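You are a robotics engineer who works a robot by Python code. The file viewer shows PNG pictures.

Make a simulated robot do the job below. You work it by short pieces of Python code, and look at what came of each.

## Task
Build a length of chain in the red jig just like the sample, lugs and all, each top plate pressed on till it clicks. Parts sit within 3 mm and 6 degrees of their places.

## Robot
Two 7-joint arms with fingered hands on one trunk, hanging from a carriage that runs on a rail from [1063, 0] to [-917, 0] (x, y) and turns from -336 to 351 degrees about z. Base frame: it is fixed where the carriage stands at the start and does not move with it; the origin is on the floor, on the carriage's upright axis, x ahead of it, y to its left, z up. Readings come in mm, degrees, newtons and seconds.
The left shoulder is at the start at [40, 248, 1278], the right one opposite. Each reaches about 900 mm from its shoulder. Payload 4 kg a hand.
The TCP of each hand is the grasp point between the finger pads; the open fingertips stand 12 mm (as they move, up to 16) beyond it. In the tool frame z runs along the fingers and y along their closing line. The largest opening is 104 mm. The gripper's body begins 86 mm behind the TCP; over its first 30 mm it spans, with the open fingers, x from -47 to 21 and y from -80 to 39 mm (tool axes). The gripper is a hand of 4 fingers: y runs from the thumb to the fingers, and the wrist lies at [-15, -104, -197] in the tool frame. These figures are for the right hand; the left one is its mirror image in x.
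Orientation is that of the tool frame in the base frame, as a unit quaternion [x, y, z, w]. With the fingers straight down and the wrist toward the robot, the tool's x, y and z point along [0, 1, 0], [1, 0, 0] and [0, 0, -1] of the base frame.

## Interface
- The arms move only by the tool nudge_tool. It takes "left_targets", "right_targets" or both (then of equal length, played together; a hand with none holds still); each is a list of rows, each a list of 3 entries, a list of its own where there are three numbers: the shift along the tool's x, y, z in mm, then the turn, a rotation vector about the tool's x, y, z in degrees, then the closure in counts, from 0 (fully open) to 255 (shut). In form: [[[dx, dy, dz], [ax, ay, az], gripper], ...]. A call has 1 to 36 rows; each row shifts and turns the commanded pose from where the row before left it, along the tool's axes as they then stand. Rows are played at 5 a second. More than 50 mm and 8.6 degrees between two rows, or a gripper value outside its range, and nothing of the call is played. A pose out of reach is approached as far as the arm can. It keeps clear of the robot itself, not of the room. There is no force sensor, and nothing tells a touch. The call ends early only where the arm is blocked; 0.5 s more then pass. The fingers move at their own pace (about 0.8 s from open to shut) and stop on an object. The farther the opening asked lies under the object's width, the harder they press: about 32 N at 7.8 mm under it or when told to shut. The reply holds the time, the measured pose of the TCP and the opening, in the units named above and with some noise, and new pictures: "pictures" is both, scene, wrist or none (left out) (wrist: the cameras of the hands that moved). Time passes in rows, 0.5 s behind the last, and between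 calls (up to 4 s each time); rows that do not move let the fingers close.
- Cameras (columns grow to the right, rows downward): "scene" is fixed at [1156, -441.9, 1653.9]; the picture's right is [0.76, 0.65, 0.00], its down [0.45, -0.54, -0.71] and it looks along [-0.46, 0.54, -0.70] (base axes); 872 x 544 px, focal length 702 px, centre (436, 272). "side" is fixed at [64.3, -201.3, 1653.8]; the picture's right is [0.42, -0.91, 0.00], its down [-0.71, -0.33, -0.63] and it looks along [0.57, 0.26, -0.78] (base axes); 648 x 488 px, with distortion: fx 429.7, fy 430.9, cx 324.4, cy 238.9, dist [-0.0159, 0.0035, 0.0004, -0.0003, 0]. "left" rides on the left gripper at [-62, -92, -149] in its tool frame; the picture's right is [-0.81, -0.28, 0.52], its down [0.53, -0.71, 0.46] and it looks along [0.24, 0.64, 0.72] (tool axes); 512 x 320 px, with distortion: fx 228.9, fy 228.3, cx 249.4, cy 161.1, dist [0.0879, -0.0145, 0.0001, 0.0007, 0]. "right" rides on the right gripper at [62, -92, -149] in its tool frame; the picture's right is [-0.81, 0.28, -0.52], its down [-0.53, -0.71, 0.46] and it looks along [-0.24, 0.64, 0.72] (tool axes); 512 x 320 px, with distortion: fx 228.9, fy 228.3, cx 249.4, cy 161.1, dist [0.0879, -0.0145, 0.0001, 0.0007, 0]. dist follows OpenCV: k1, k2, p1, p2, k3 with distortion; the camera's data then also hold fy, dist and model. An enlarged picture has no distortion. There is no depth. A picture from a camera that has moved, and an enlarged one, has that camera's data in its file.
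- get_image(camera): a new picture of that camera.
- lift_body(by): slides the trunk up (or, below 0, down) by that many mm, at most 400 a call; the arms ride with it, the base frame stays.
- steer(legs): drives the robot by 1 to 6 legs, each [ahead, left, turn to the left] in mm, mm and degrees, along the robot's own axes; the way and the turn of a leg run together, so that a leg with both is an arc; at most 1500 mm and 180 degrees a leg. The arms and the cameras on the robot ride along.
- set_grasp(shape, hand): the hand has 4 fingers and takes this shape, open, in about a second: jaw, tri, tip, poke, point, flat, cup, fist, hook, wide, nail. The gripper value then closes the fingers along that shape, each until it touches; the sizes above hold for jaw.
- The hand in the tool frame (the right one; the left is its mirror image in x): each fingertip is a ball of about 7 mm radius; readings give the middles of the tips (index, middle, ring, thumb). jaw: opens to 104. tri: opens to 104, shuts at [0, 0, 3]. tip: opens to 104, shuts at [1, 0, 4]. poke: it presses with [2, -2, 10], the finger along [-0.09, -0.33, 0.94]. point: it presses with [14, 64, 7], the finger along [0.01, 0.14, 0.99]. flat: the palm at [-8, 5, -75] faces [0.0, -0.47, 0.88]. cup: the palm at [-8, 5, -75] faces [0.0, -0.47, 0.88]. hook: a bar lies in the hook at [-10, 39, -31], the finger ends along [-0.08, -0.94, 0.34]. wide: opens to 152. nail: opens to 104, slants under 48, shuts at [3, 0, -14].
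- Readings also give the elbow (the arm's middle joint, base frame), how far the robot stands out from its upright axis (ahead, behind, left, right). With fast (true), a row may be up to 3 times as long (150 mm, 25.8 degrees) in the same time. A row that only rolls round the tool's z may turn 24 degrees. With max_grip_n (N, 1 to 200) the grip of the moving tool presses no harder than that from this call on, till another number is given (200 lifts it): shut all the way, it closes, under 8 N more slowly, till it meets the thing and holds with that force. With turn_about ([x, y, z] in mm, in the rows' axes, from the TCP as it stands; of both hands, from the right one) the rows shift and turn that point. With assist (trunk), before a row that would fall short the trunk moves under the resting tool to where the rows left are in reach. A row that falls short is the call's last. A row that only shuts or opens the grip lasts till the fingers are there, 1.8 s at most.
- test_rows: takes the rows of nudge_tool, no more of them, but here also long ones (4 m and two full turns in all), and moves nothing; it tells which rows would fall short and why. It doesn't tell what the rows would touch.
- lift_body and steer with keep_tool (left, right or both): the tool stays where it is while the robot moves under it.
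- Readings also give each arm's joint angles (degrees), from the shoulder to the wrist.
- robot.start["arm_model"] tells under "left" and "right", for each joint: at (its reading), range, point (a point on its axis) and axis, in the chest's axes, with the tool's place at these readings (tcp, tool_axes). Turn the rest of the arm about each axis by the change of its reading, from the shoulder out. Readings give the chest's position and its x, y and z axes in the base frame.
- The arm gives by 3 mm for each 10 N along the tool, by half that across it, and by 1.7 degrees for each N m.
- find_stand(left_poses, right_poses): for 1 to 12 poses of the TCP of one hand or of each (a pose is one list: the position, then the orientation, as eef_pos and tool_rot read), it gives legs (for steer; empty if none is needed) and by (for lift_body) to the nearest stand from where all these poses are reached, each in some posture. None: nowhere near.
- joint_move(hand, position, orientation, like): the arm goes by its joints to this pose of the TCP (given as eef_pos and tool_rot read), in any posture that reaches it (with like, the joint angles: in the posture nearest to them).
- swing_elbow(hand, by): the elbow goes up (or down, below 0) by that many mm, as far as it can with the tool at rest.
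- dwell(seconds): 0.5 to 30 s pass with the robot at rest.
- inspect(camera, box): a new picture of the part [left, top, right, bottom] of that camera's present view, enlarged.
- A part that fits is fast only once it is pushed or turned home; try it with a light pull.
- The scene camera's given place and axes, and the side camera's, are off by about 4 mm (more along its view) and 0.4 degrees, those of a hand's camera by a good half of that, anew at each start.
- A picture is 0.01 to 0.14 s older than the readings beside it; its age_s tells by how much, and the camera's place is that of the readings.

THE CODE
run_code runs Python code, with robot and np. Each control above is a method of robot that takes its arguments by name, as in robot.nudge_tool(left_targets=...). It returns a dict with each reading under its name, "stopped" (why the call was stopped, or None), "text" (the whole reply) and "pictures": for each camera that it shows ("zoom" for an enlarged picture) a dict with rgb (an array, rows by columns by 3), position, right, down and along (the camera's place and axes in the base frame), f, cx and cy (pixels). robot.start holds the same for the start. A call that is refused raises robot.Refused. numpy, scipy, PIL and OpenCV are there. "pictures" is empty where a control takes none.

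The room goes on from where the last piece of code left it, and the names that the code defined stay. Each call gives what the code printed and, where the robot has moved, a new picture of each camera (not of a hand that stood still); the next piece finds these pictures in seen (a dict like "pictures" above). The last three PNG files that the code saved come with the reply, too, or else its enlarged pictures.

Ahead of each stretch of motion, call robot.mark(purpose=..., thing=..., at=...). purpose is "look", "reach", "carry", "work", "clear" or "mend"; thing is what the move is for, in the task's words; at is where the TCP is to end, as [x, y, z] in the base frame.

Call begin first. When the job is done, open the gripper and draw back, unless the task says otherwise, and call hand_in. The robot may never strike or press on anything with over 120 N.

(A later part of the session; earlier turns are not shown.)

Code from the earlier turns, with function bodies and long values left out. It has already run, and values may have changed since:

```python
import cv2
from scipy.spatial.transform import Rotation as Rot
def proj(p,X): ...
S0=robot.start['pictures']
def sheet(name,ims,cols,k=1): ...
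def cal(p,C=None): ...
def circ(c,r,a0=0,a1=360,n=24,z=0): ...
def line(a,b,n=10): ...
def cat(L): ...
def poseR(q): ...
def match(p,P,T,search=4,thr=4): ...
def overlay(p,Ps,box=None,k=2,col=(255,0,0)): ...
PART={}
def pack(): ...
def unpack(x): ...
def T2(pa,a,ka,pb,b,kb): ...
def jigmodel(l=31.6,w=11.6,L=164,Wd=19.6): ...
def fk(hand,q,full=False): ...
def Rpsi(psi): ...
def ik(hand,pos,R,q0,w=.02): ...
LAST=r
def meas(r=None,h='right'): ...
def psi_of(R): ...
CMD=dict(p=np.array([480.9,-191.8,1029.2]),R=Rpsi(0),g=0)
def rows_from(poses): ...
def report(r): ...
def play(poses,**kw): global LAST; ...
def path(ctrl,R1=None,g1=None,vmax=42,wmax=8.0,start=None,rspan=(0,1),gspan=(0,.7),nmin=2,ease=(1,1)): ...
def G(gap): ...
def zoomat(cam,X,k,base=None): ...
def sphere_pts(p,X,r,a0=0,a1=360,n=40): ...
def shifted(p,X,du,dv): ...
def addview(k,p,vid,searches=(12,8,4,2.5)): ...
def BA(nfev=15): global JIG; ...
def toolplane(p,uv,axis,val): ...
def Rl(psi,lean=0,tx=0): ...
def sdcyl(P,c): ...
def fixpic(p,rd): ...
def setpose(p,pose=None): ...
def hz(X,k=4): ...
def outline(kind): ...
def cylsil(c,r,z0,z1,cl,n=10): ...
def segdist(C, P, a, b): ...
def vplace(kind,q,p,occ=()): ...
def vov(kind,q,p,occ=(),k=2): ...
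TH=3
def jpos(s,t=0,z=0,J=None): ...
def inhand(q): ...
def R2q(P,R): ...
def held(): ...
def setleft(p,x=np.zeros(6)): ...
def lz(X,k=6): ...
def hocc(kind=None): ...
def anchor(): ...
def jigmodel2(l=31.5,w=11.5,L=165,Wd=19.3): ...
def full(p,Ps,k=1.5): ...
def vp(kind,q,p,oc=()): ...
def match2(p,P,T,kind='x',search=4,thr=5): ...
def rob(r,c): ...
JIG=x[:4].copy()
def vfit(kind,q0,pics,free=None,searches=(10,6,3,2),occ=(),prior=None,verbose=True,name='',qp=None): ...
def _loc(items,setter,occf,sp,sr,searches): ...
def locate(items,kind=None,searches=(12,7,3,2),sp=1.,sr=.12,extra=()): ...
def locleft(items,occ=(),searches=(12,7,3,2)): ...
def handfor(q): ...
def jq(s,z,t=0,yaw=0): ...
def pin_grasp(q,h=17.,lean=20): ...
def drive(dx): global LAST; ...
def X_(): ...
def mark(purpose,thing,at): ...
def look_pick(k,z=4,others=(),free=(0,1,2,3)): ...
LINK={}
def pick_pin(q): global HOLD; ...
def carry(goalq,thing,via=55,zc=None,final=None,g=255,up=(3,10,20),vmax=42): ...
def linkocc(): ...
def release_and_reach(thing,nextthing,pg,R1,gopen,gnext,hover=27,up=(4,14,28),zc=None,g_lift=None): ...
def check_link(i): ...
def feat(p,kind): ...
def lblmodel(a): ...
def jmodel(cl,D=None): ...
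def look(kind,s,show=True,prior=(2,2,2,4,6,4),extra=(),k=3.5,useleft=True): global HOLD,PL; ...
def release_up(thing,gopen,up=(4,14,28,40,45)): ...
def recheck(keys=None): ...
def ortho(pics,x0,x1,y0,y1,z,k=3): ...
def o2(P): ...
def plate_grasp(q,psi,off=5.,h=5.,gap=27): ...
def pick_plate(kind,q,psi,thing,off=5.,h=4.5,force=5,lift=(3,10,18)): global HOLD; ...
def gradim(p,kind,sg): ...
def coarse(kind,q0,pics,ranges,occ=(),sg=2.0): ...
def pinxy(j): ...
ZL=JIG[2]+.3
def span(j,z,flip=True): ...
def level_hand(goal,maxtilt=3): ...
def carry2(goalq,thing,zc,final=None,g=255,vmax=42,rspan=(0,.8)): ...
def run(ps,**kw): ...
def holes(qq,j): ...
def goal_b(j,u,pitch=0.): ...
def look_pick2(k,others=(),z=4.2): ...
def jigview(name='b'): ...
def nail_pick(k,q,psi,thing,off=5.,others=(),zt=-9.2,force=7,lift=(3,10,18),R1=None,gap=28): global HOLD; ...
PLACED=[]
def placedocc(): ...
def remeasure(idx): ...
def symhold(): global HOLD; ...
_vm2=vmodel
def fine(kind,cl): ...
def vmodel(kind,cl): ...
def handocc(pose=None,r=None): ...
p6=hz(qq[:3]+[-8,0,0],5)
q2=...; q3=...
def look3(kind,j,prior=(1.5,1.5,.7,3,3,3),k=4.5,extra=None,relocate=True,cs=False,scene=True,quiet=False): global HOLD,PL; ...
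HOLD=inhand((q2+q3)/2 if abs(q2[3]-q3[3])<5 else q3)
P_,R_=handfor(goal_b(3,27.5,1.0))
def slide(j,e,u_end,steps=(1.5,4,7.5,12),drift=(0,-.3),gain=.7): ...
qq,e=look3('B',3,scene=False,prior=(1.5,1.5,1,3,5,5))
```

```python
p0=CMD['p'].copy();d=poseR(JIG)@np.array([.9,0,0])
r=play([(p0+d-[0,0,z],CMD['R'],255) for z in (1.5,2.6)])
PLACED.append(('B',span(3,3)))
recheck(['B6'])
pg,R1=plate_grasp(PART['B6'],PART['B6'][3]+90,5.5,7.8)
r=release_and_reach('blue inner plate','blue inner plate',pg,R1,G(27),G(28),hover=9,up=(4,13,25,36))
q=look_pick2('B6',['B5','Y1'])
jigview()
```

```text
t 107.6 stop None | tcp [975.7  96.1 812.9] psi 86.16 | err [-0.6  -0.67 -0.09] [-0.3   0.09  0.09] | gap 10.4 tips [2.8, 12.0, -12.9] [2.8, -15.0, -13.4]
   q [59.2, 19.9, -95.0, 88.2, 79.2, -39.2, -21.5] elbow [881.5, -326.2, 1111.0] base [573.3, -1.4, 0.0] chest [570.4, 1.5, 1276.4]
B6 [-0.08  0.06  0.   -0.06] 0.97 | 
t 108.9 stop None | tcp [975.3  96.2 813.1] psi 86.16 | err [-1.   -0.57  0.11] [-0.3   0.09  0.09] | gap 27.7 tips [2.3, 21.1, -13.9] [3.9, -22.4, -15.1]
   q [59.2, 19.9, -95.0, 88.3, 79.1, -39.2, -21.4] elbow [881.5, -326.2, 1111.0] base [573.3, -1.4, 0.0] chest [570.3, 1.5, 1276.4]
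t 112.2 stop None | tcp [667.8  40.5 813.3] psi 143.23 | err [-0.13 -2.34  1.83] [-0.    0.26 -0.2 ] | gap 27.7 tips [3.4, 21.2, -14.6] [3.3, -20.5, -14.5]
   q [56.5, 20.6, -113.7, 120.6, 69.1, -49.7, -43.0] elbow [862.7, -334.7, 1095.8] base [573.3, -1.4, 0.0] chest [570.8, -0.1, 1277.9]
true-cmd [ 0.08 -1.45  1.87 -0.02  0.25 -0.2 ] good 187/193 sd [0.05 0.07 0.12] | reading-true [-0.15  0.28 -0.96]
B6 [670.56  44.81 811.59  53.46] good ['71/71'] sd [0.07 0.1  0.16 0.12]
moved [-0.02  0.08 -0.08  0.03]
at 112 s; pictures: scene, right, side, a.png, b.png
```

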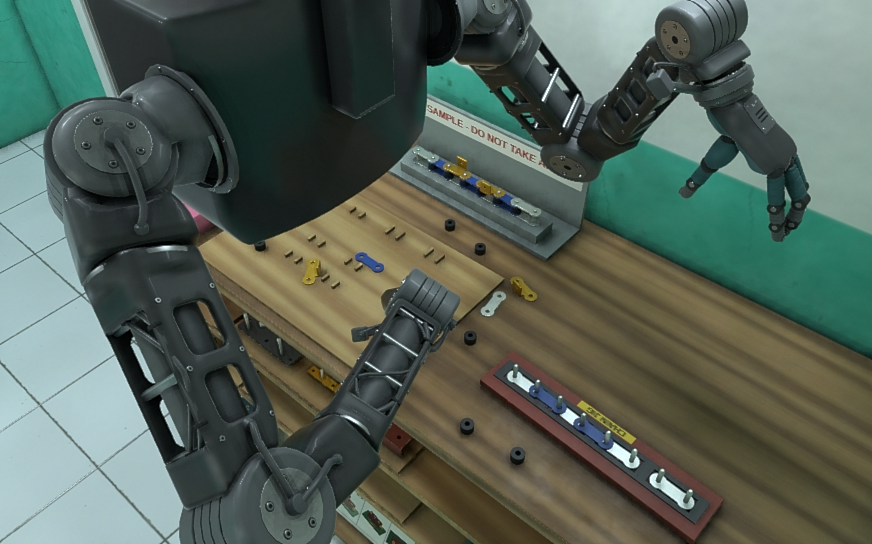

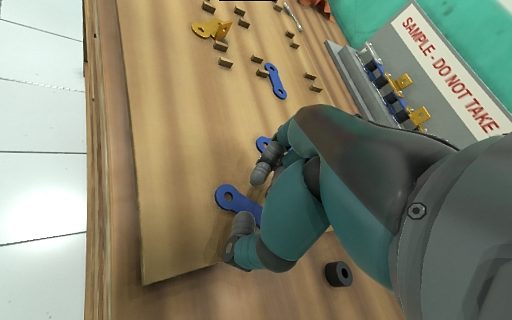

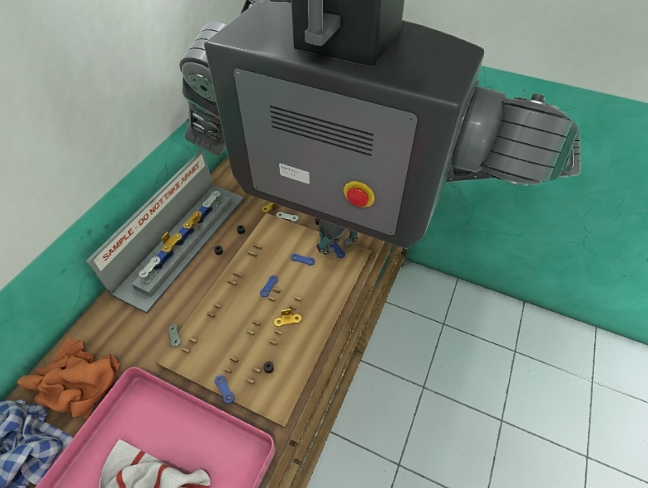

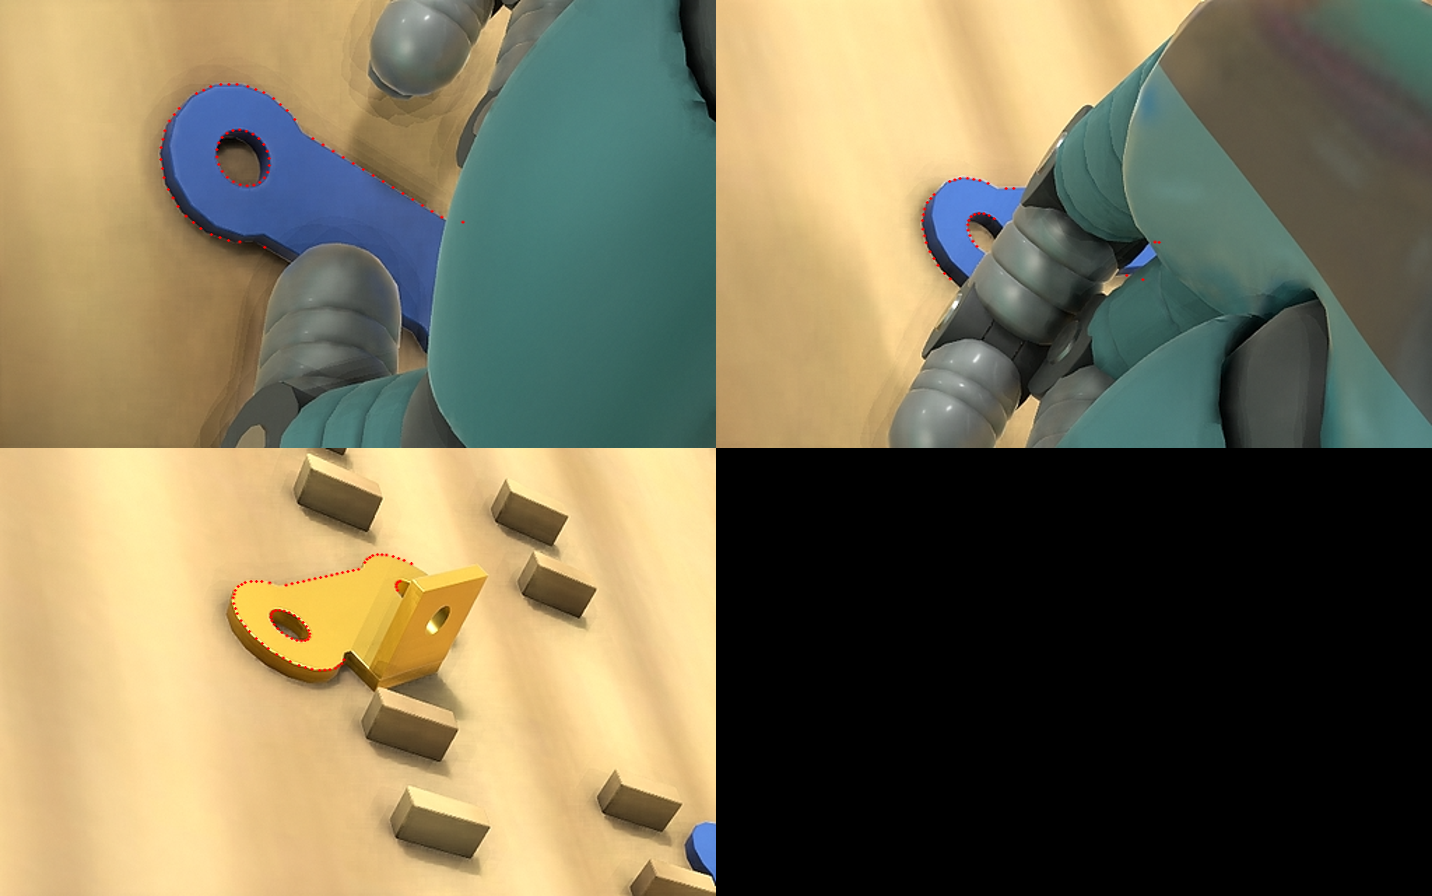

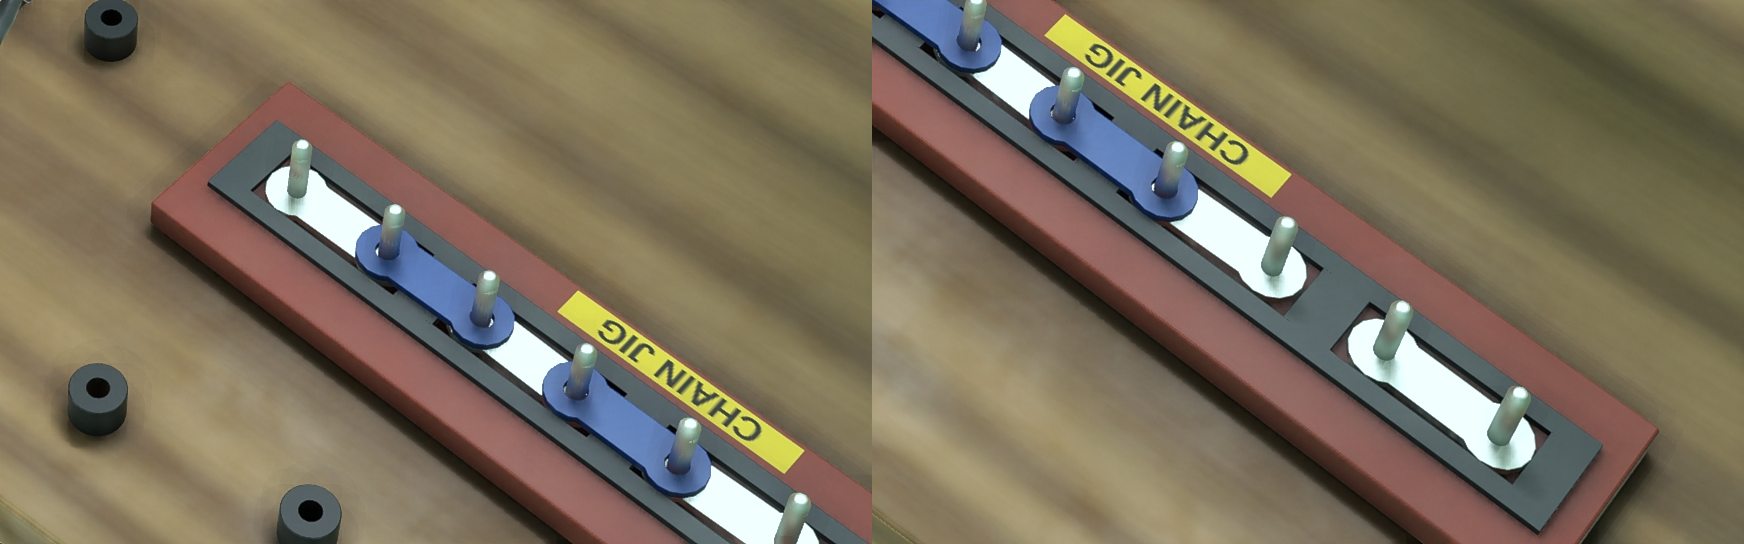

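```python
ok=nail_pick('B6',q,q[3]+90,'blue inner plate',off=5.5,others=['Y1']);symhold()
remeasure(range(4));print([round(np.linalg.norm(pinxy(j+1)-pinxy(j)),2) for j in(1,3,5)])
if ok:
    r=run(carry2(span(5,26.3+3+5),'blue inner plate',890,final=handfor(span(5,5))[0]))
    CMD['p']=(CMD['p']+meas()[0])/2
    qq,e=look3('B',5,cs=True,scene=False)
```

```text
t 113.3 stop None | tcp [668.1  44.5 801.5] psi 143.75 | err [ 0.19  1.58 -1.89] [-0.2  -0.1   0.28] | gap 27.7 tips [3.4, 21.2, -14.6] [3.3, -20.5, -14.5]
   q [55.6, 19.5, -114.2, 118.6, 68.5, -49.3, -43.8] elbow [861.6, -329.2, 1090.2] base [573.3, -1.4, 0.0] chest [570.7, 0.0, 1277.8]
true-cmd [ 0.13  1.37 -0.47 -0.01 -0.12  0.11] good 154/154 sd [0.06 0.08 0.13] | reading-true [ 0.06  0.21 -1.42]
tcp - wanted [0.13 1.37 0.53]
t 115.2 stop None | tcp [669.   45.5 801.7] psi 143.75 | err [ 0.96  1.21 -0.69] [-0.05 -0.15  0.28] | gap 11.8 tips [2.6, 11.7, -13.2] [2.5, -14.7, -14.7]
   q [55.7, 19.4, -114.2, 118.5, 68.6, -49.3, -43.8] elbow [864.8, -326.5, 1093.0] base [573.3, -1.4, 0.0] chest [570.9, 0.0, 1277.9]
B [670.05  44.75 811.34  52.07  -0.41  -0.34] good ['63/64'] sd [0.1  0.13 0.22 0.33 0.31 0.42]
hold [-1.57 -1.35 -8.95]
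t 116.3 stop None | tcp [667.9  44.6 819. ] psi 143.75 | err [-0.14  0.31 -1.39] [-0.2  -0.1   0.28] | gap 11.7 tips [3.7, 12.5, -13.9] [3.1, -14.6, -13.6]
   q [56.8, 19.9, -113.2, 121.0, 68.9, -50.6, -42.2] elbow [867.8, -332.0, 1094.0] base [573.3, -1.4, 0.0] chest [570.8, 0.0, 1277.8]
B [670.18  44.59 829.14  52.32   0.96  -2.12] good ['67/67'] sd [0.09 0.13 0.22 0.39 0.39 0.53]
hold [-1.51 -1.55 -8.76]
link 0 [ 0.28 -0.34] yaw 0.60 | link 1 [-0.58 -0.14] yaw -1.59 | link 2 [-0.48 -0.17] yaw 1.45 | link 3 [ 0.64 -0.48] yaw -0.61 | 
[np.float64(39.16), np.float64(40.11), np.float64(41.13)]
t 119.5 stop None | tcp [1054.7   92.9  842.9] psi 86.69 | err [-1.93  1.7   0.52] [-0.07  0.02  0.15] | gap 11.6 tips [3.7, 12.5, -13.9] [3.1, -14.6, -13.6]
   q [62.7, 15.0, -89.9, 76.1, 86.5, -45.9, -32.3] elbow [896.4, -300.7, 1129.2] base [573.3, -1.4, 0.0] chest [569.6, 0.3, 1278.0]
true-cmd [-0.14  1.82  0.01  0.01  0.    0.  ] good 186/189 sd [0.04 0.05 0.1 ] | reading-true [-0.83 -0.97  0.25]
left off [ 0.12 -0.64  0.56 -0.06 -0.01 -0.03] good 174/174 sd [0.23 0.2  0.28]
hand only [1057.31   92.35  851.22  175.12   -0.59    1.66] good ['102/114'] sd [0.09 0.19 0.32 0.32 0.32 0.46]
b [1057.29   92.36  851.21  175.59   -0.62    0.93] good ['105/116', '86/90'] sd [0.02 0.03 0.05 0.1  0.21 0.16]
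slip [-0.02  0.01  0.15] hold [-1.53 -1.54 -8.6 ]
hole underside - pin base (s,t,z): [-0.64  2.56 31.09] [-1.78  2.7  31.74]
at 119 s; pictures: scene, right, side, a.png
```

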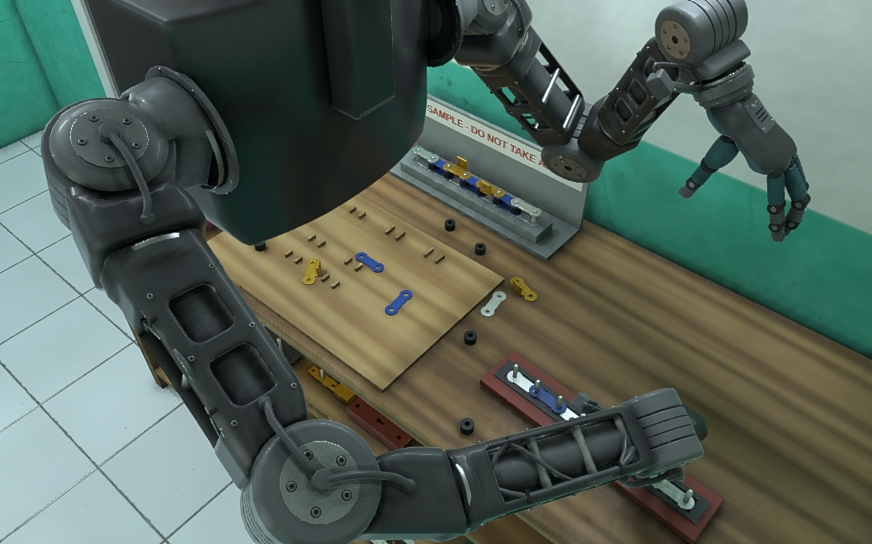

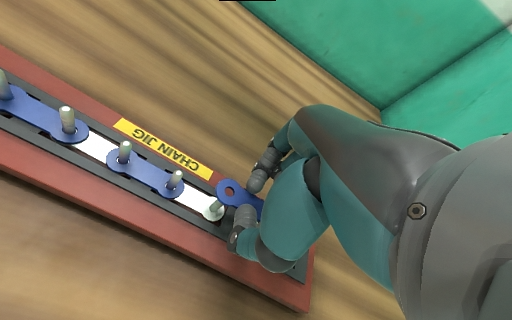

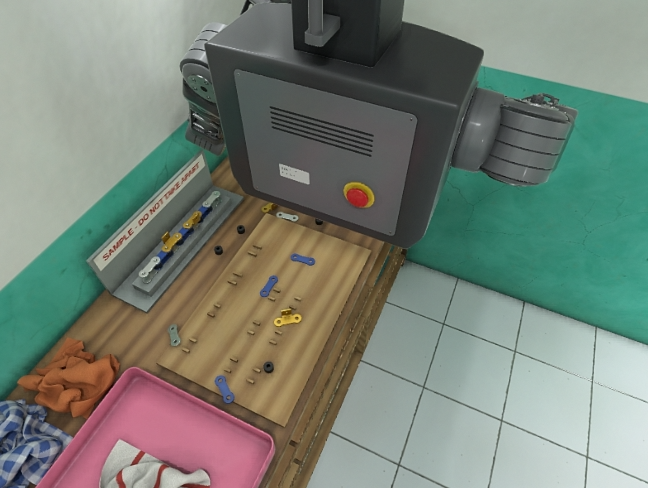

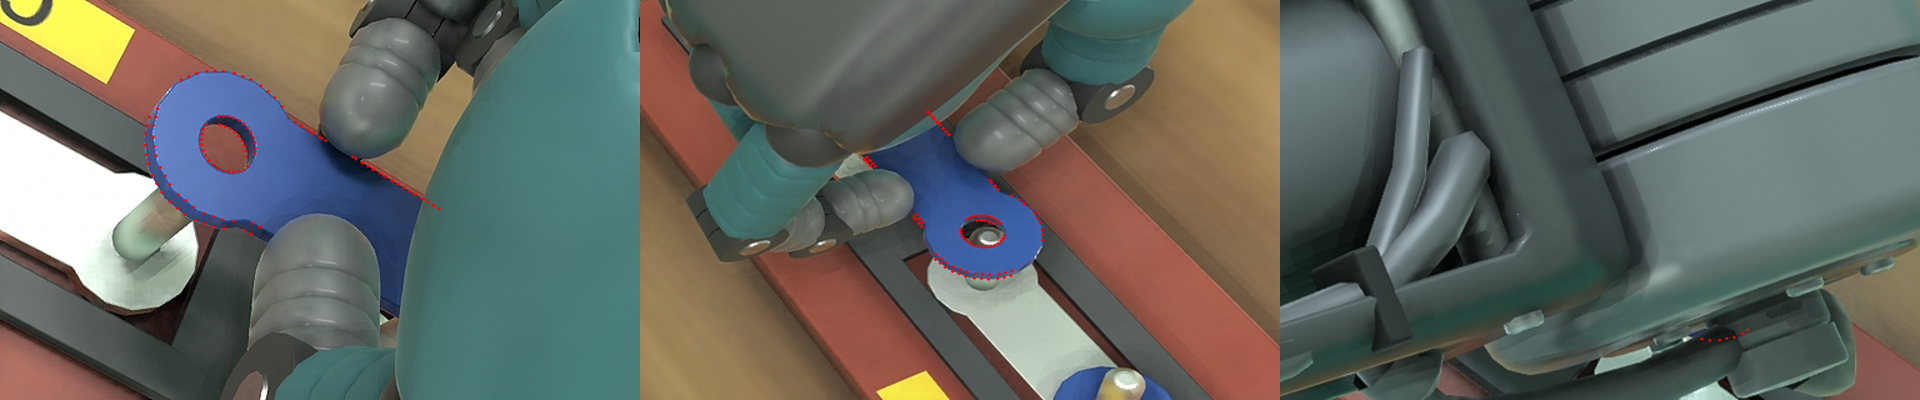

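```python
P_,R_=handfor(goal_b(5,27.7,.5))
r=play(path([P_],R_,255,nmin=3))
qq,e=look3('B',5,scene=False,quiet=True)
if np.abs(e.mean(0)[:2]).max()<1.0:
    r=slide(5,e,14,steps=(1.5,3.5,6,9),drift=(.5,-.5))
    qq,e=look3('B',5,scene=False,prior=(1.5,1.5,1.5,3,5,8),cs=True)
```

```text
t 120.3 stop None | tcp [1056.9   90.2  839.5] psi 86.70 | err [ 0.35 -0.92  0.57] [ 0.29 -0.11  0.35] | gap 10.4 tips [2.5, 11.8, -13.0] [1.7, -15.2, -14.6]
   q [62.5, 15.0, -89.7, 75.4, 87.0, -46.3, -33.2] elbow [897.6, -301.1, 1132.1] base [573.3, -1.4, 0.0] chest [569.7, 0.3, 1277.9]
true-cmd [ 0.19 -0.44  0.78  0.02 -0.06  0.13] good 179/182 sd [0.04 0.06 0.13] | reading-true [ 0.16 -0.48 -0.21]
left off [ 0.1  -0.6   0.66 -0.06 -0.01 -0.04] good 173/173 sd [0.23 0.2  0.28]
hand only [1059.17   89.56  848.02  179.47    3.83    1.85] good ['88/102'] sd [0.09 0.19 0.33 0.29 0.33 0.47]
b [1059.21   89.75  847.73  180.01    4.01    1.22] good ['101/112', '65/70'] sd [0.03 0.04 0.07 0.13 0.22 0.2 ]
slip [-0.63  0.55  0.5 ] hold [-2.17 -0.98 -8.1 ]
hole underside - pin base (s,t,z): [ 1.51 -1.7  27.52] [ 0.29  1.53 28.37]
t 121.7 stop None | tcp [1057.6   90.4  824.8] psi 86.70 | err [ 1.02  0.15 -0.96] [0.16 0.06 0.22] | gap 10.5 tips [2.5, 11.8, -13.0] [1.7, -15.2, -14.6]
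   q [61.2, 14.2, -89.7, 73.5, 87.0, -45.6, -34.8] elbow [892.2, -298.0, 1120.7] base [573.3, -1.4, 0.0] chest [569.5, 0.3, 1277.9]
true-cmd [ 0.12  0.04  0.07  0.01 -0.02  0.07] good 160/164 sd [0.04 0.06 0.12] | reading-true [ 0.9   0.11 -1.04]
left off [ 0.03 -0.62  0.53 -0.06 -0.01 -0.03] good 176/176 sd [0.23 0.2  0.28]
hand only [1059.03   89.41  833.14 -181.61    4.28  -12.61] good ['85/95'] sd [0.13 0.26 0.43 0.34 0.33 0.43]
b [1058.92   89.65  832.81 -180.82    4.04  -13.64] good ['81/93', '54/69'] sd [0.04 0.04 0.06 0.14 0.21 0.18]
slip [0.22 0.3  1.05] hold [-1.95 -0.68 -7.05]
hole underside - pin base (s,t,z): [ 1.   -1.55 17.83] [-1.3   1.05  8.39]
at 122 s; pictures: scene, right, side, a.png
```

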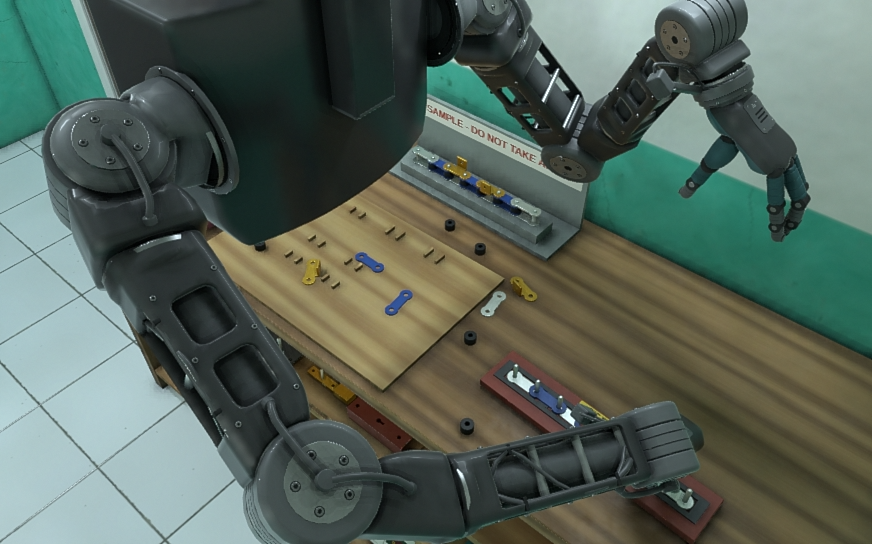

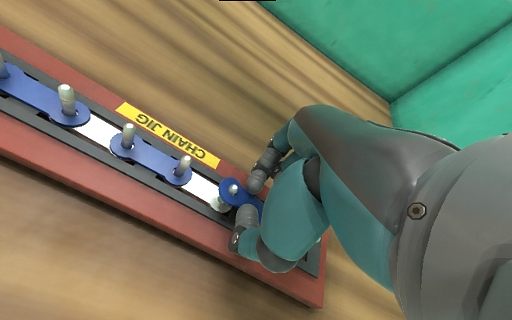

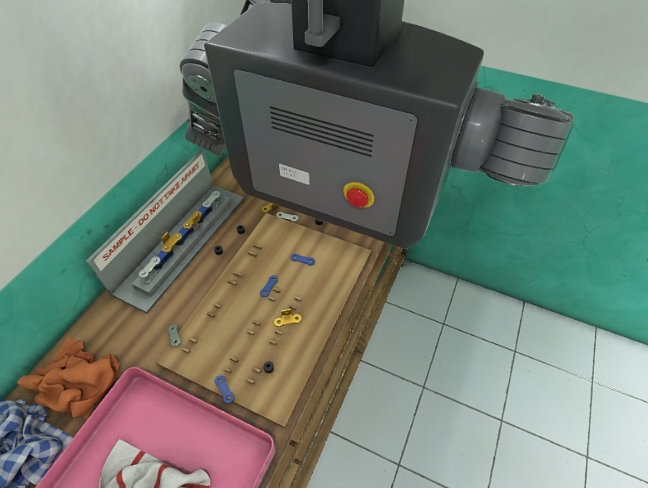

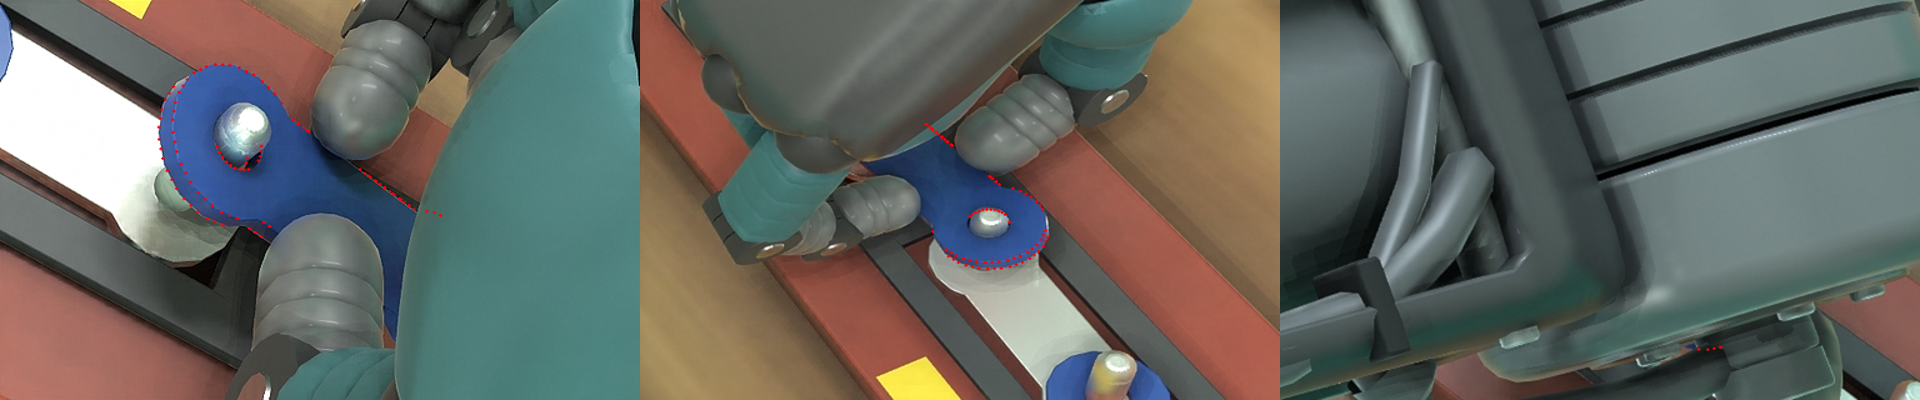

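```python
a=hz(jpos(45,0,8),3.2);b=lz(jpos(60,0,10),6);c=zoomat('scene',jpos(110,0,10),6,S0['scene']);d=hz(jpos(125,0,10),4)
for i,pics in((2,[a,b]),(3,[c,d])):
    q_=vfit('P',LINK[i],pics,occ=hocc('B')+placedocc(),searches=(8,5,3,2),prior=[2,2,2,3,5,5]);print((q_[:3]-jpos(-120+80*i))@poseR(JIG),q_[3]-JIG[3],q_[4:])
sheet('a',[cv2.resize(x['rgb'],(872,544)) for x in(a,b,c,d)],2)
```

```text
P [1019.18   92.85  815.3    -5.1     0.11    0.2 ] good ['39/44', '44/44'] sd [0.08 0.02 0.06 0.11 0.26 0.24]
[ 0.75  0.62 -1.2 ] -1.3404861836740203 [0.11 0.2 ]
P [1097.83   86.77  817.02   -5.11    1.26    0.05] good ['75/79'] sd [0.05 0.62 0.97 0.17 0.42 0.19]
[-0.37 -0.29  0.52] -1.3474587246691003 [1.26 0.05]
at 122 s; pictures: a.png
```

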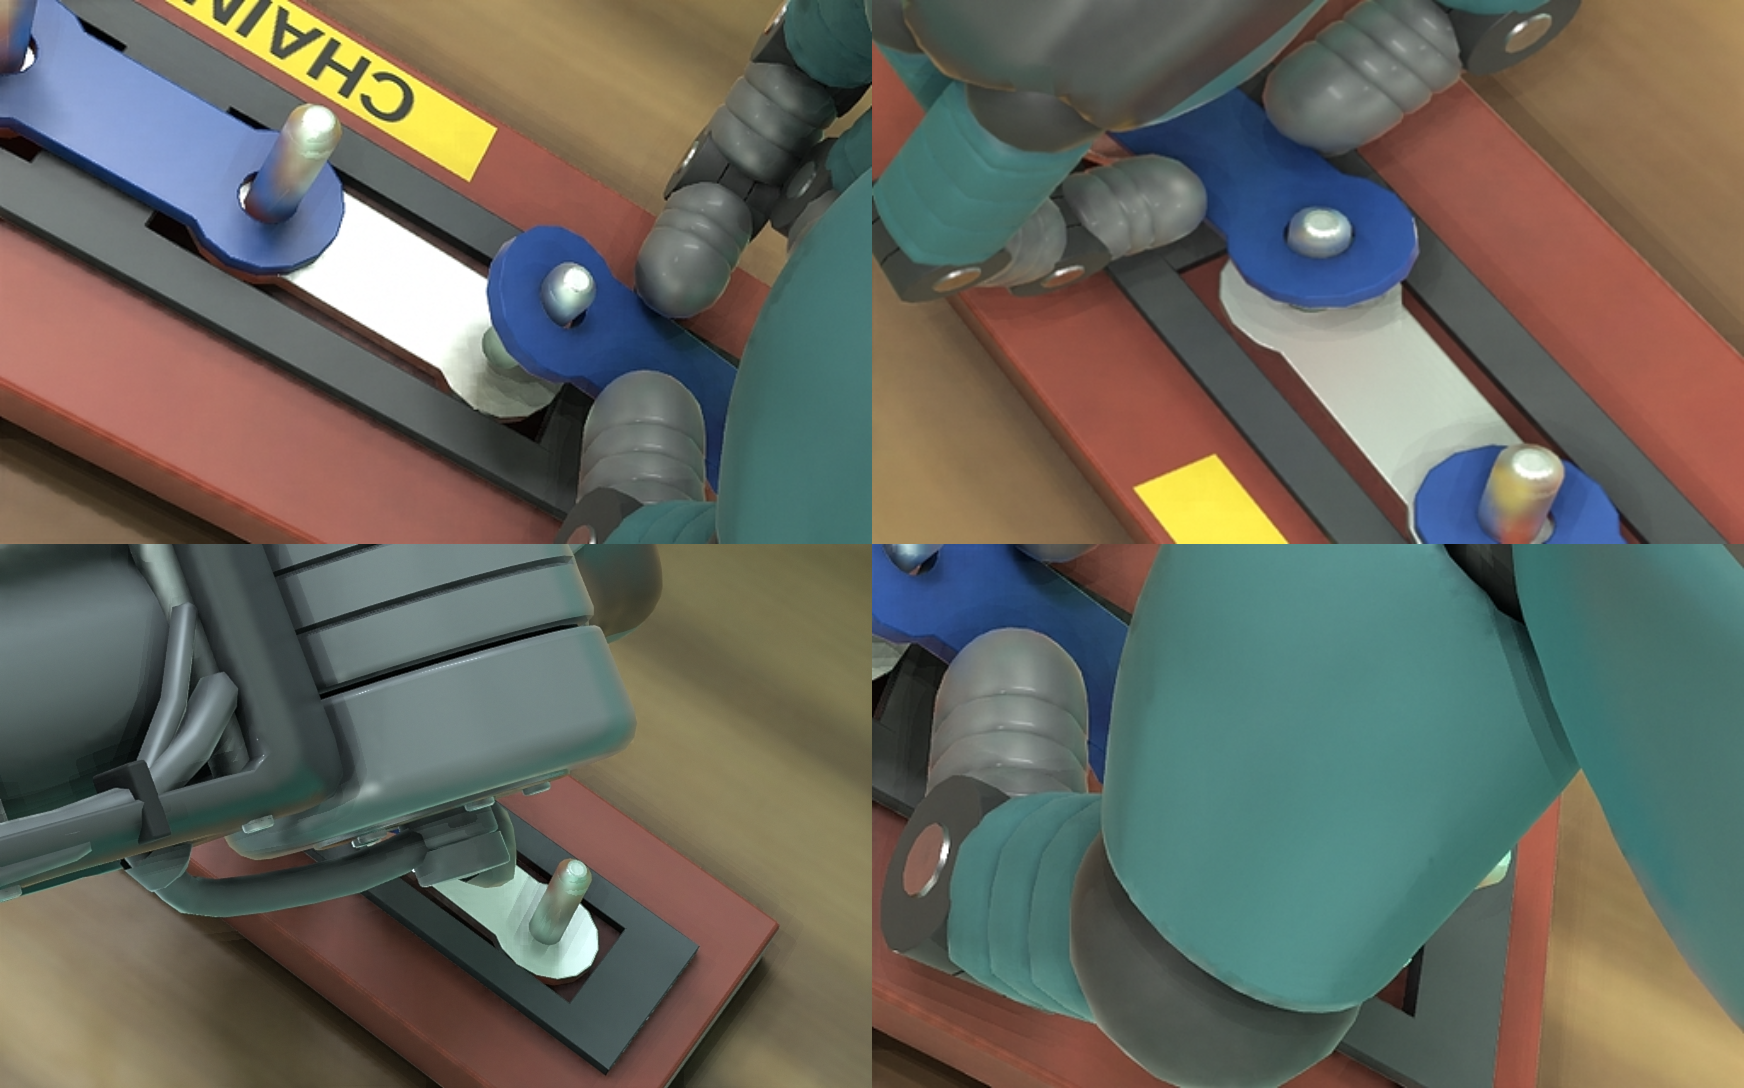

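```python
LINK[3][:4]=[1097.83,86.9,ZL,-5.1];LINK[2][:4]=np.r_[jpos(40.4,0.1,.3),JIG[3]-1.3]
g=span(5,8+3);g[5]=-7.5;g[4]=2.0
P_,R_=handfor(g);mark('mend','blue inner plate',P_)
print(P_-CMD['p'],np.degrees(Rot.from_matrix(R_@CMD['R'].T).as_rotvec()))
r=play(path([P_],R_,255,nmin=4,vmax=3))
qq,e=look3('B',5,scene=False,prior=(1.5,1.5,1.5,3,5,8),cs=True)
```

```text
[ 0.19  0.28 -5.19] [ 1.81 -6.2  -2.35]
t 123.0 stop None | tcp [1056.    90.2  820.1] psi 84.18 | err [-0.89 -0.37 -0.55] [ 0.04 -0.11  0.01] | gap 10.4 tips [2.5, 11.8, -13.0] [1.7, -15.2, -14.6]
   q [60.7, 17.0, -92.1, 79.3, 76.7, -38.6, -26.5] elbow [889.2, -310.8, 1116.6] base [573.3, -1.4, 0.0] chest [569.7, 0.3, 1277.9]
true-cmd [ 0.35  0.33 -1.05 -0.01 -0.01  0.  ] good 144/149 sd [0.05 0.07 0.12] | reading-true [-1.23 -0.7   0.5 ]
left off [ 0.08 -0.67  0.61 -0.06 -0.01 -0.04] good 184/184 sd [0.23 0.2  0.27]
hand only [1058.69   89.68  827.13  178.22    1.94   -6.12] good ['75/85'] sd [0.17 0.33 0.5  0.46 0.39 0.54]
b [1058.81   89.85  826.86  178.17    1.78   -6.03] good ['69/78', '39/43'] sd [0.04 0.1  0.14 0.32 0.27 0.38]
slip [-0.17 -0.1  -0.1 ] hold [-2.12 -0.78 -7.16]
hole underside - pin base (s,t,z): [-0.09 -0.2   9.18] [0.43 0.48 4.98]
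at 123 s; pictures: scene, right, side, a.png
```

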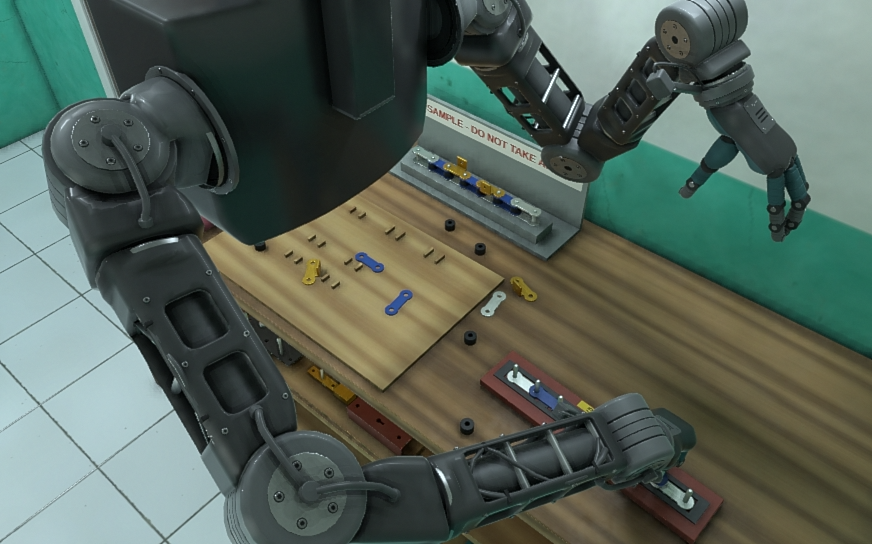

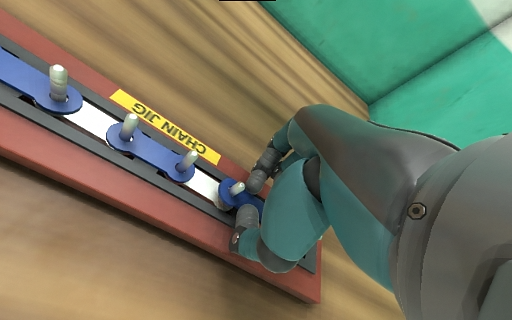

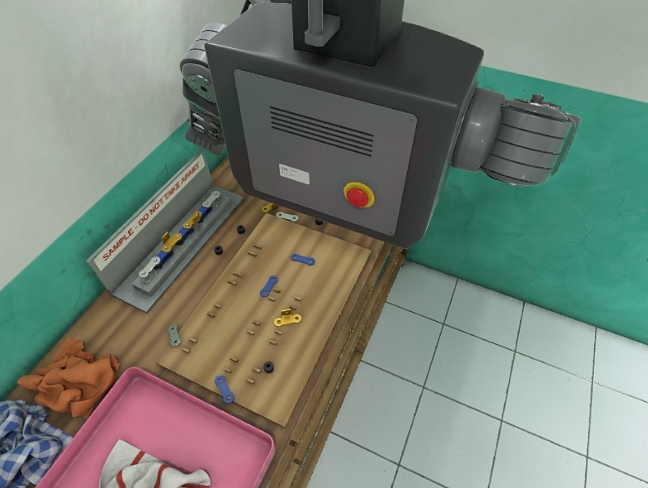

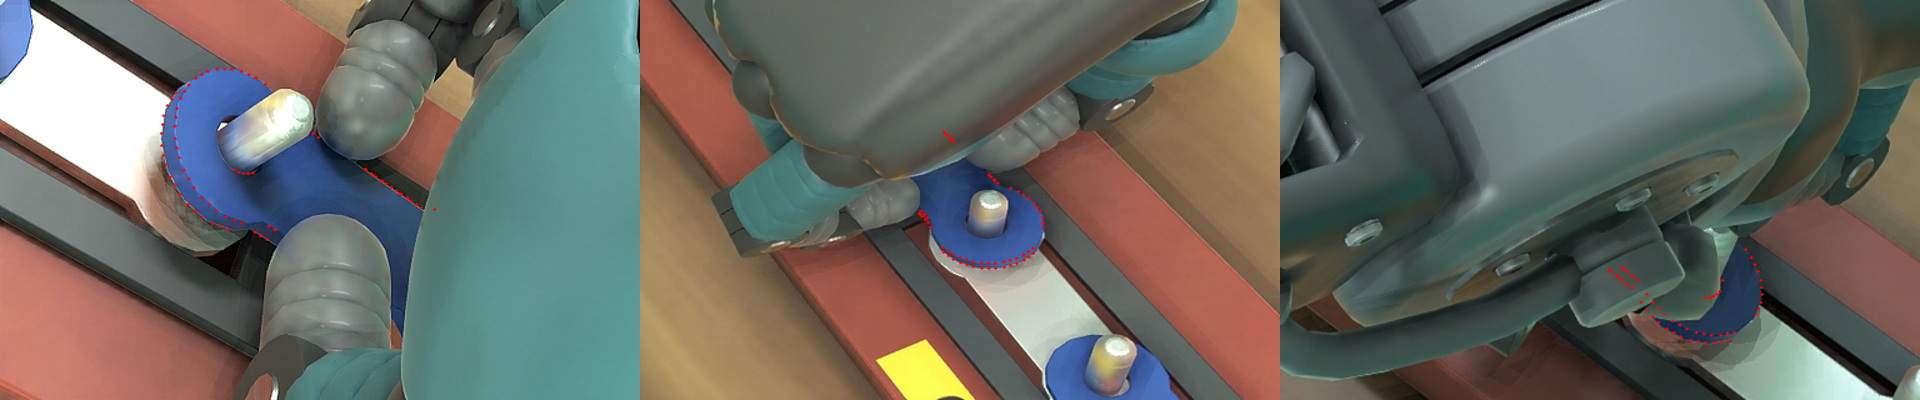

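```python
p0=CMD['p'].copy();mark('carry','blue inner plate',p0-[0,0,5])
r=play([(p0-[0,0,z],CMD['R'],255) for z in (2,4,5)])
PLACED.append(('B',span(5,3)))
recheck(['R4','R5','R6'])
RT_=np.array([2.4,-0.8,-14.2])
def roller_grasp(q,psi=86.2,h=10.3):
    R=Rpsi(psi);return np.array([q[0],q[1],q[2]-14+h])-R@RT_,R
pg,R1=roller_grasp(PART['R6'])
r=release_and_reach('blue inner plate','roller',pg,R1,G(27),G(31),hover=14,up=(4,13,25,36))
CMD['p']=(CMD['p']+meas()[0])/2
def look_roller(k,others=(),jig=False):
    p=hz(PART[k][:3],5);it=[(o[0],PART[o],hz(PART[o][:3],4.5)) for o in others]
    if jig: it.append(('J',JIG,hz(jpos(-120),3)))
    it=[('R',PART[k],p)]+it
    locate(it,sp=1.5,extra=linkocc()+placedocc())
    q=vfit('R',PART[k],[p],free=[0,1,2],occ=handocc(),searches=(4,2),name=k,prior=[3,3,.3]);print('moved',q-PART[k])
    sheet('a',[full(pp,[vp(kd,qq,pp,handocc())],1.25) for kd,qq,pp in it[:3]],3);return q
q=look_roller('R6',['R5','R4'],True)
jigview()
```

```text
t 123.8 stop None | tcp [1057.6   92.2  814.6] psi 84.28 | err [0.37 1.3  0.  ] [-0.19 -0.09  0.11] | gap 10.4 tips [2.5, 11.8, -13.0] [2.3, -14.5, -13.9]
   q [60.3, 16.7, -92.1, 78.4, 77.0, -38.3, -27.3] elbow [888.3, -311.5, 1119.9] base [573.3, -1.4, 0.0] chest [569.7, 0.3, 1278.0]
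R4 [-0.04  0.12  0.    0.  ] 0.96 | R5 [ 0.03 -0.    0.    0.  ] 1.00 | R6 [-0.11  0.72  0.    0.  ] 0.14 | 
t 125.1 stop None | tcp [1057.6   91.9  814.7] psi 84.17 | err [0.37 1.   0.1 ] [-0.18 -0.09 -0.  ] | gap 26.7 tips [1.9, 20.0, -12.9] [2.0, -21.9, -13.4]
   q [60.3, 16.7, -92.1, 78.5, 76.9, -38.3, -27.2] elbow [888.3, -311.5, 1119.9] base [573.3, -1.4, 0.0] chest [569.7, 0.2, 1278.0]
t 127.6 stop None | tcp [918.    6.2 810.1] psi 85.87 | err [-0.05  0.39  0.43] [ 0.    0.11 -0.33] | gap 30.9 tips [2.1, 22.6, -14.1] [2.4, -22.7, -15.3]
   q [56.4, 37.6, -97.9, 109.6, 60.6, -37.4, -10.5] elbow [839.4, -421.4, 1123.3] base [573.3, -1.4, 0.0] chest [570.2, -0.1, 1278.1]
true-cmd [-0.26  0.58  0.93  0.03 -0.03 -0.32] good 196/265 sd [0.02 0.04 0.05] | reading-true [ 0.24 -0.38 -0.72]
R6 [915.62   5.27 813.54   0.  ] good ['45/69'] sd [0.07 0.1  0.16]
moved [ 0.02  0.1  -0.04  0.  ]
at 128 s; pictures: scene, right, side, a.png, b.png
```

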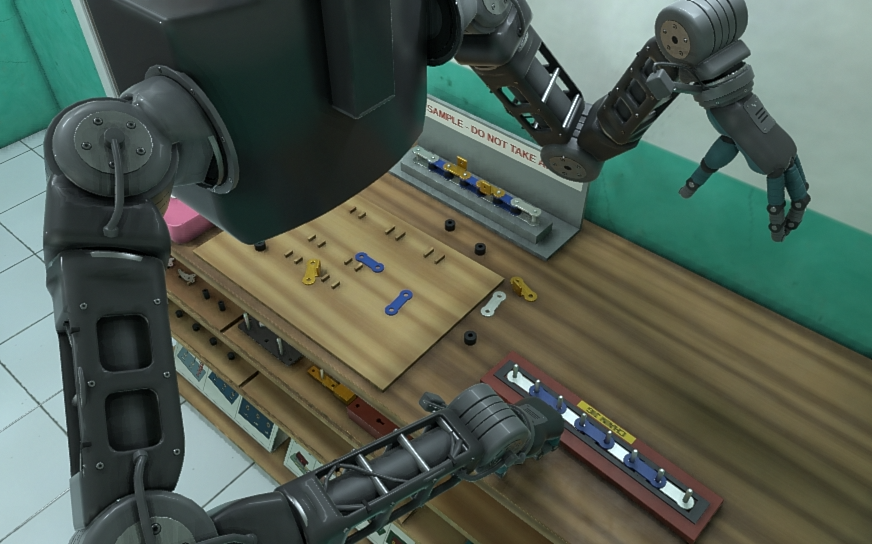

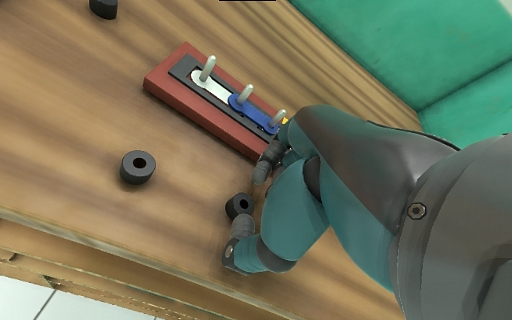

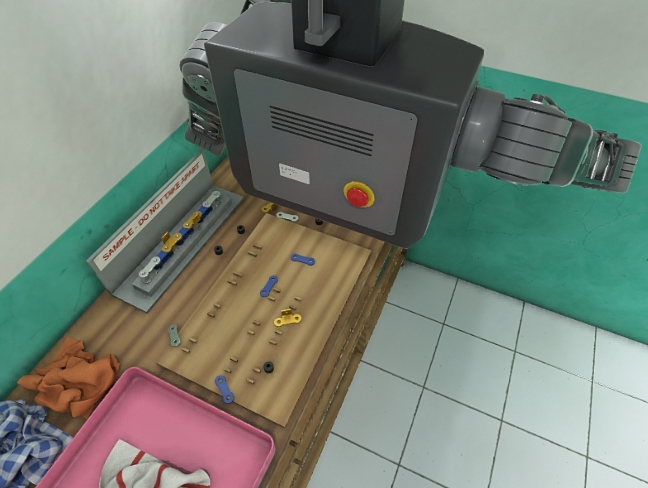

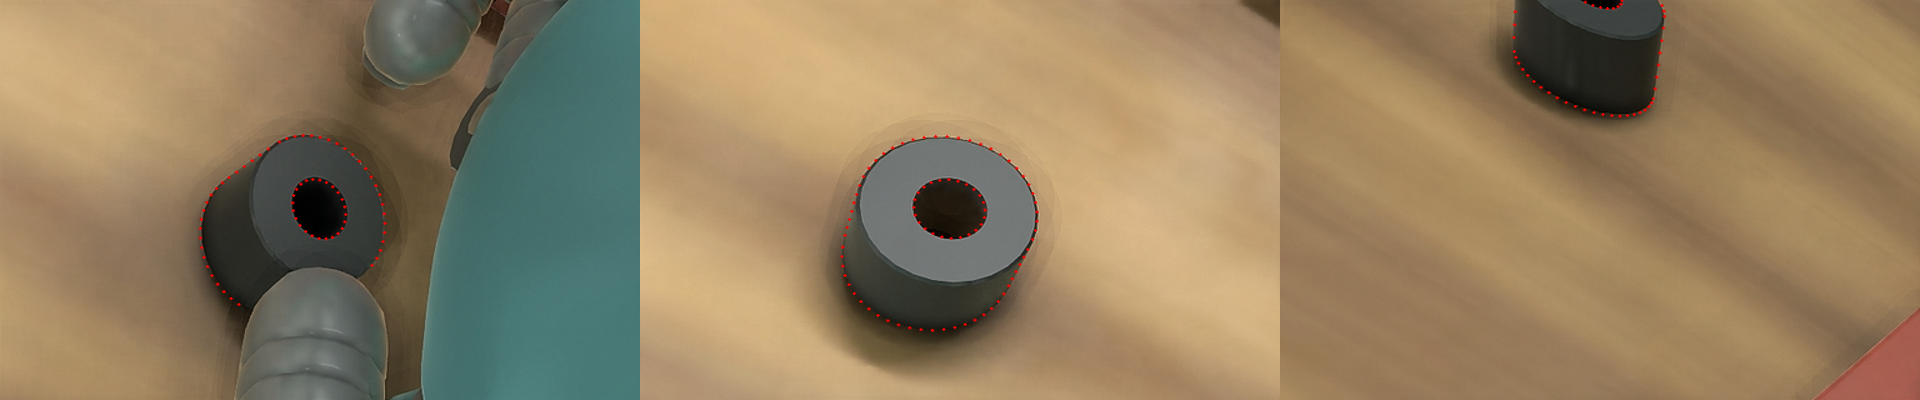

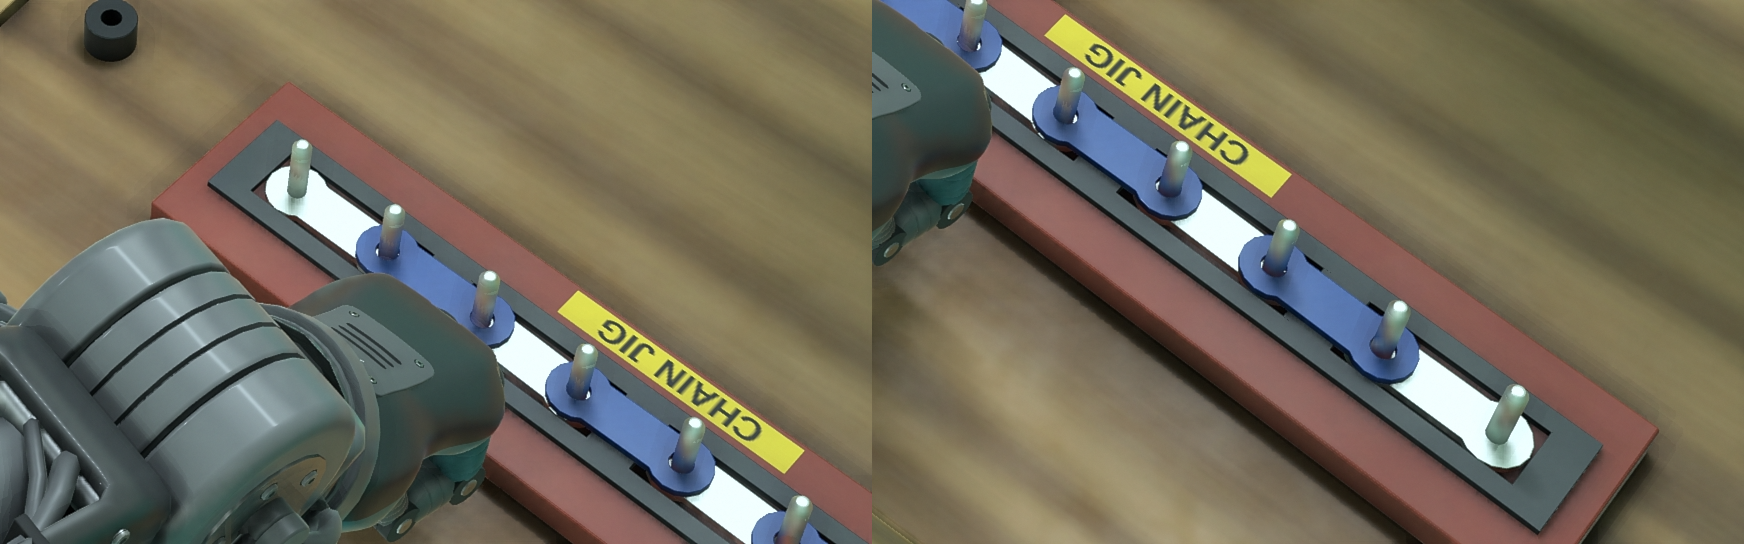

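```python
from scipy.spatial import ConvexHull
DOME=[(3.48,22.0),(3.4,23.6),(2.9,25.1),(1.9,26.2)]
def tipmodel(cl,dome=None,zlo=17.):
    dome=dome or DOME
    P=np.vstack([circ((0,0),r_,n=48,z=h_)[0] for r_,h_ in dome])
    d=np.array([0,0,24.])-cl;d/=np.linalg.norm(d);e1=np.cross(d,[0,0,1.]);e1/=np.linalg.norm(e1);e2=np.cross(e1,d)
    Q=P-cl;uv=np.stack([Q@e1,Q@e2],1)/(Q@d)[:,None];hv=ConvexHull(uv).vertices
    A=P[hv];B=P[np.roll(hv,-1)];t=uv[np.roll(hv,-1)]-uv[hv];L=np.linalg.norm(t,axis=1);nrm=np.stack([t[:,1],-t[:,0]],1)/L[:,None]
    k=nrm[:,1]>.05;T=np.outer(t[:,0]/L,e1)+np.outer(t[:,1]/L,e2)
    return cat([(((A+B)/2)[k],T[k]),cylsil((0,0),3.48,zlo,22,cl,8)])
ZLO=12.
_vm3=vmodel
def vmodel(kind,cl): return tipmodel(cl,zlo=ZLO) if kind=='t' else _vm3(kind,cl)
remeasure([0,2,3])
PIN={j:pinxy(j) for j in range(8)}
def measure_pins(js,show=None,extra=()):
    ims=[]
    for j in js:
        zs=zoomat('scene',PIN[j]+[0,0,20],6,S0['scene'])
        q=vfit('t',np.r_[PIN[j][:2],ZL,0],[zs]+list(extra),free=[0,1],searches=(6,3,2),verbose=False,occ=handocc())
        print(j,((q[:3]-PIN[j])@poseR(JIG))[:2],end=' ');PIN[j]=q[:3].copy();ims.append(vov('t',q,zs,k=3))
    print('| in jig:',[((PIN[j]-jpos(-140+40*j))@poseR(JIG))[:2].round(2).tolist() for j in js])
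    if show: sheet(show,ims,8)
measure_pins([0,1,4,5,6,7],'b')
```

```text
link 0 [ 0.27 -0.34] yaw 0.58 | link 2 [0.36 0.13] yaw -0.97 | link 3 [ 0.01 -0.67] yaw 0.14 | 
0 [-0.   0.1] 1 [-0.04  0.22] 4 [-0.01 -0.01] 5 [-0.03  0.11] 6 [-0.02  0.07] 7 [-0.05  0.13] | in jig: [[0.27, -0.44], [0.23, 0.08], [0.36, 0.45], [0.33, -0.1], [-0.01, -0.65], [-0.04, -0.49]]
at 128 s; pictures: none, as the robot has not moved
```

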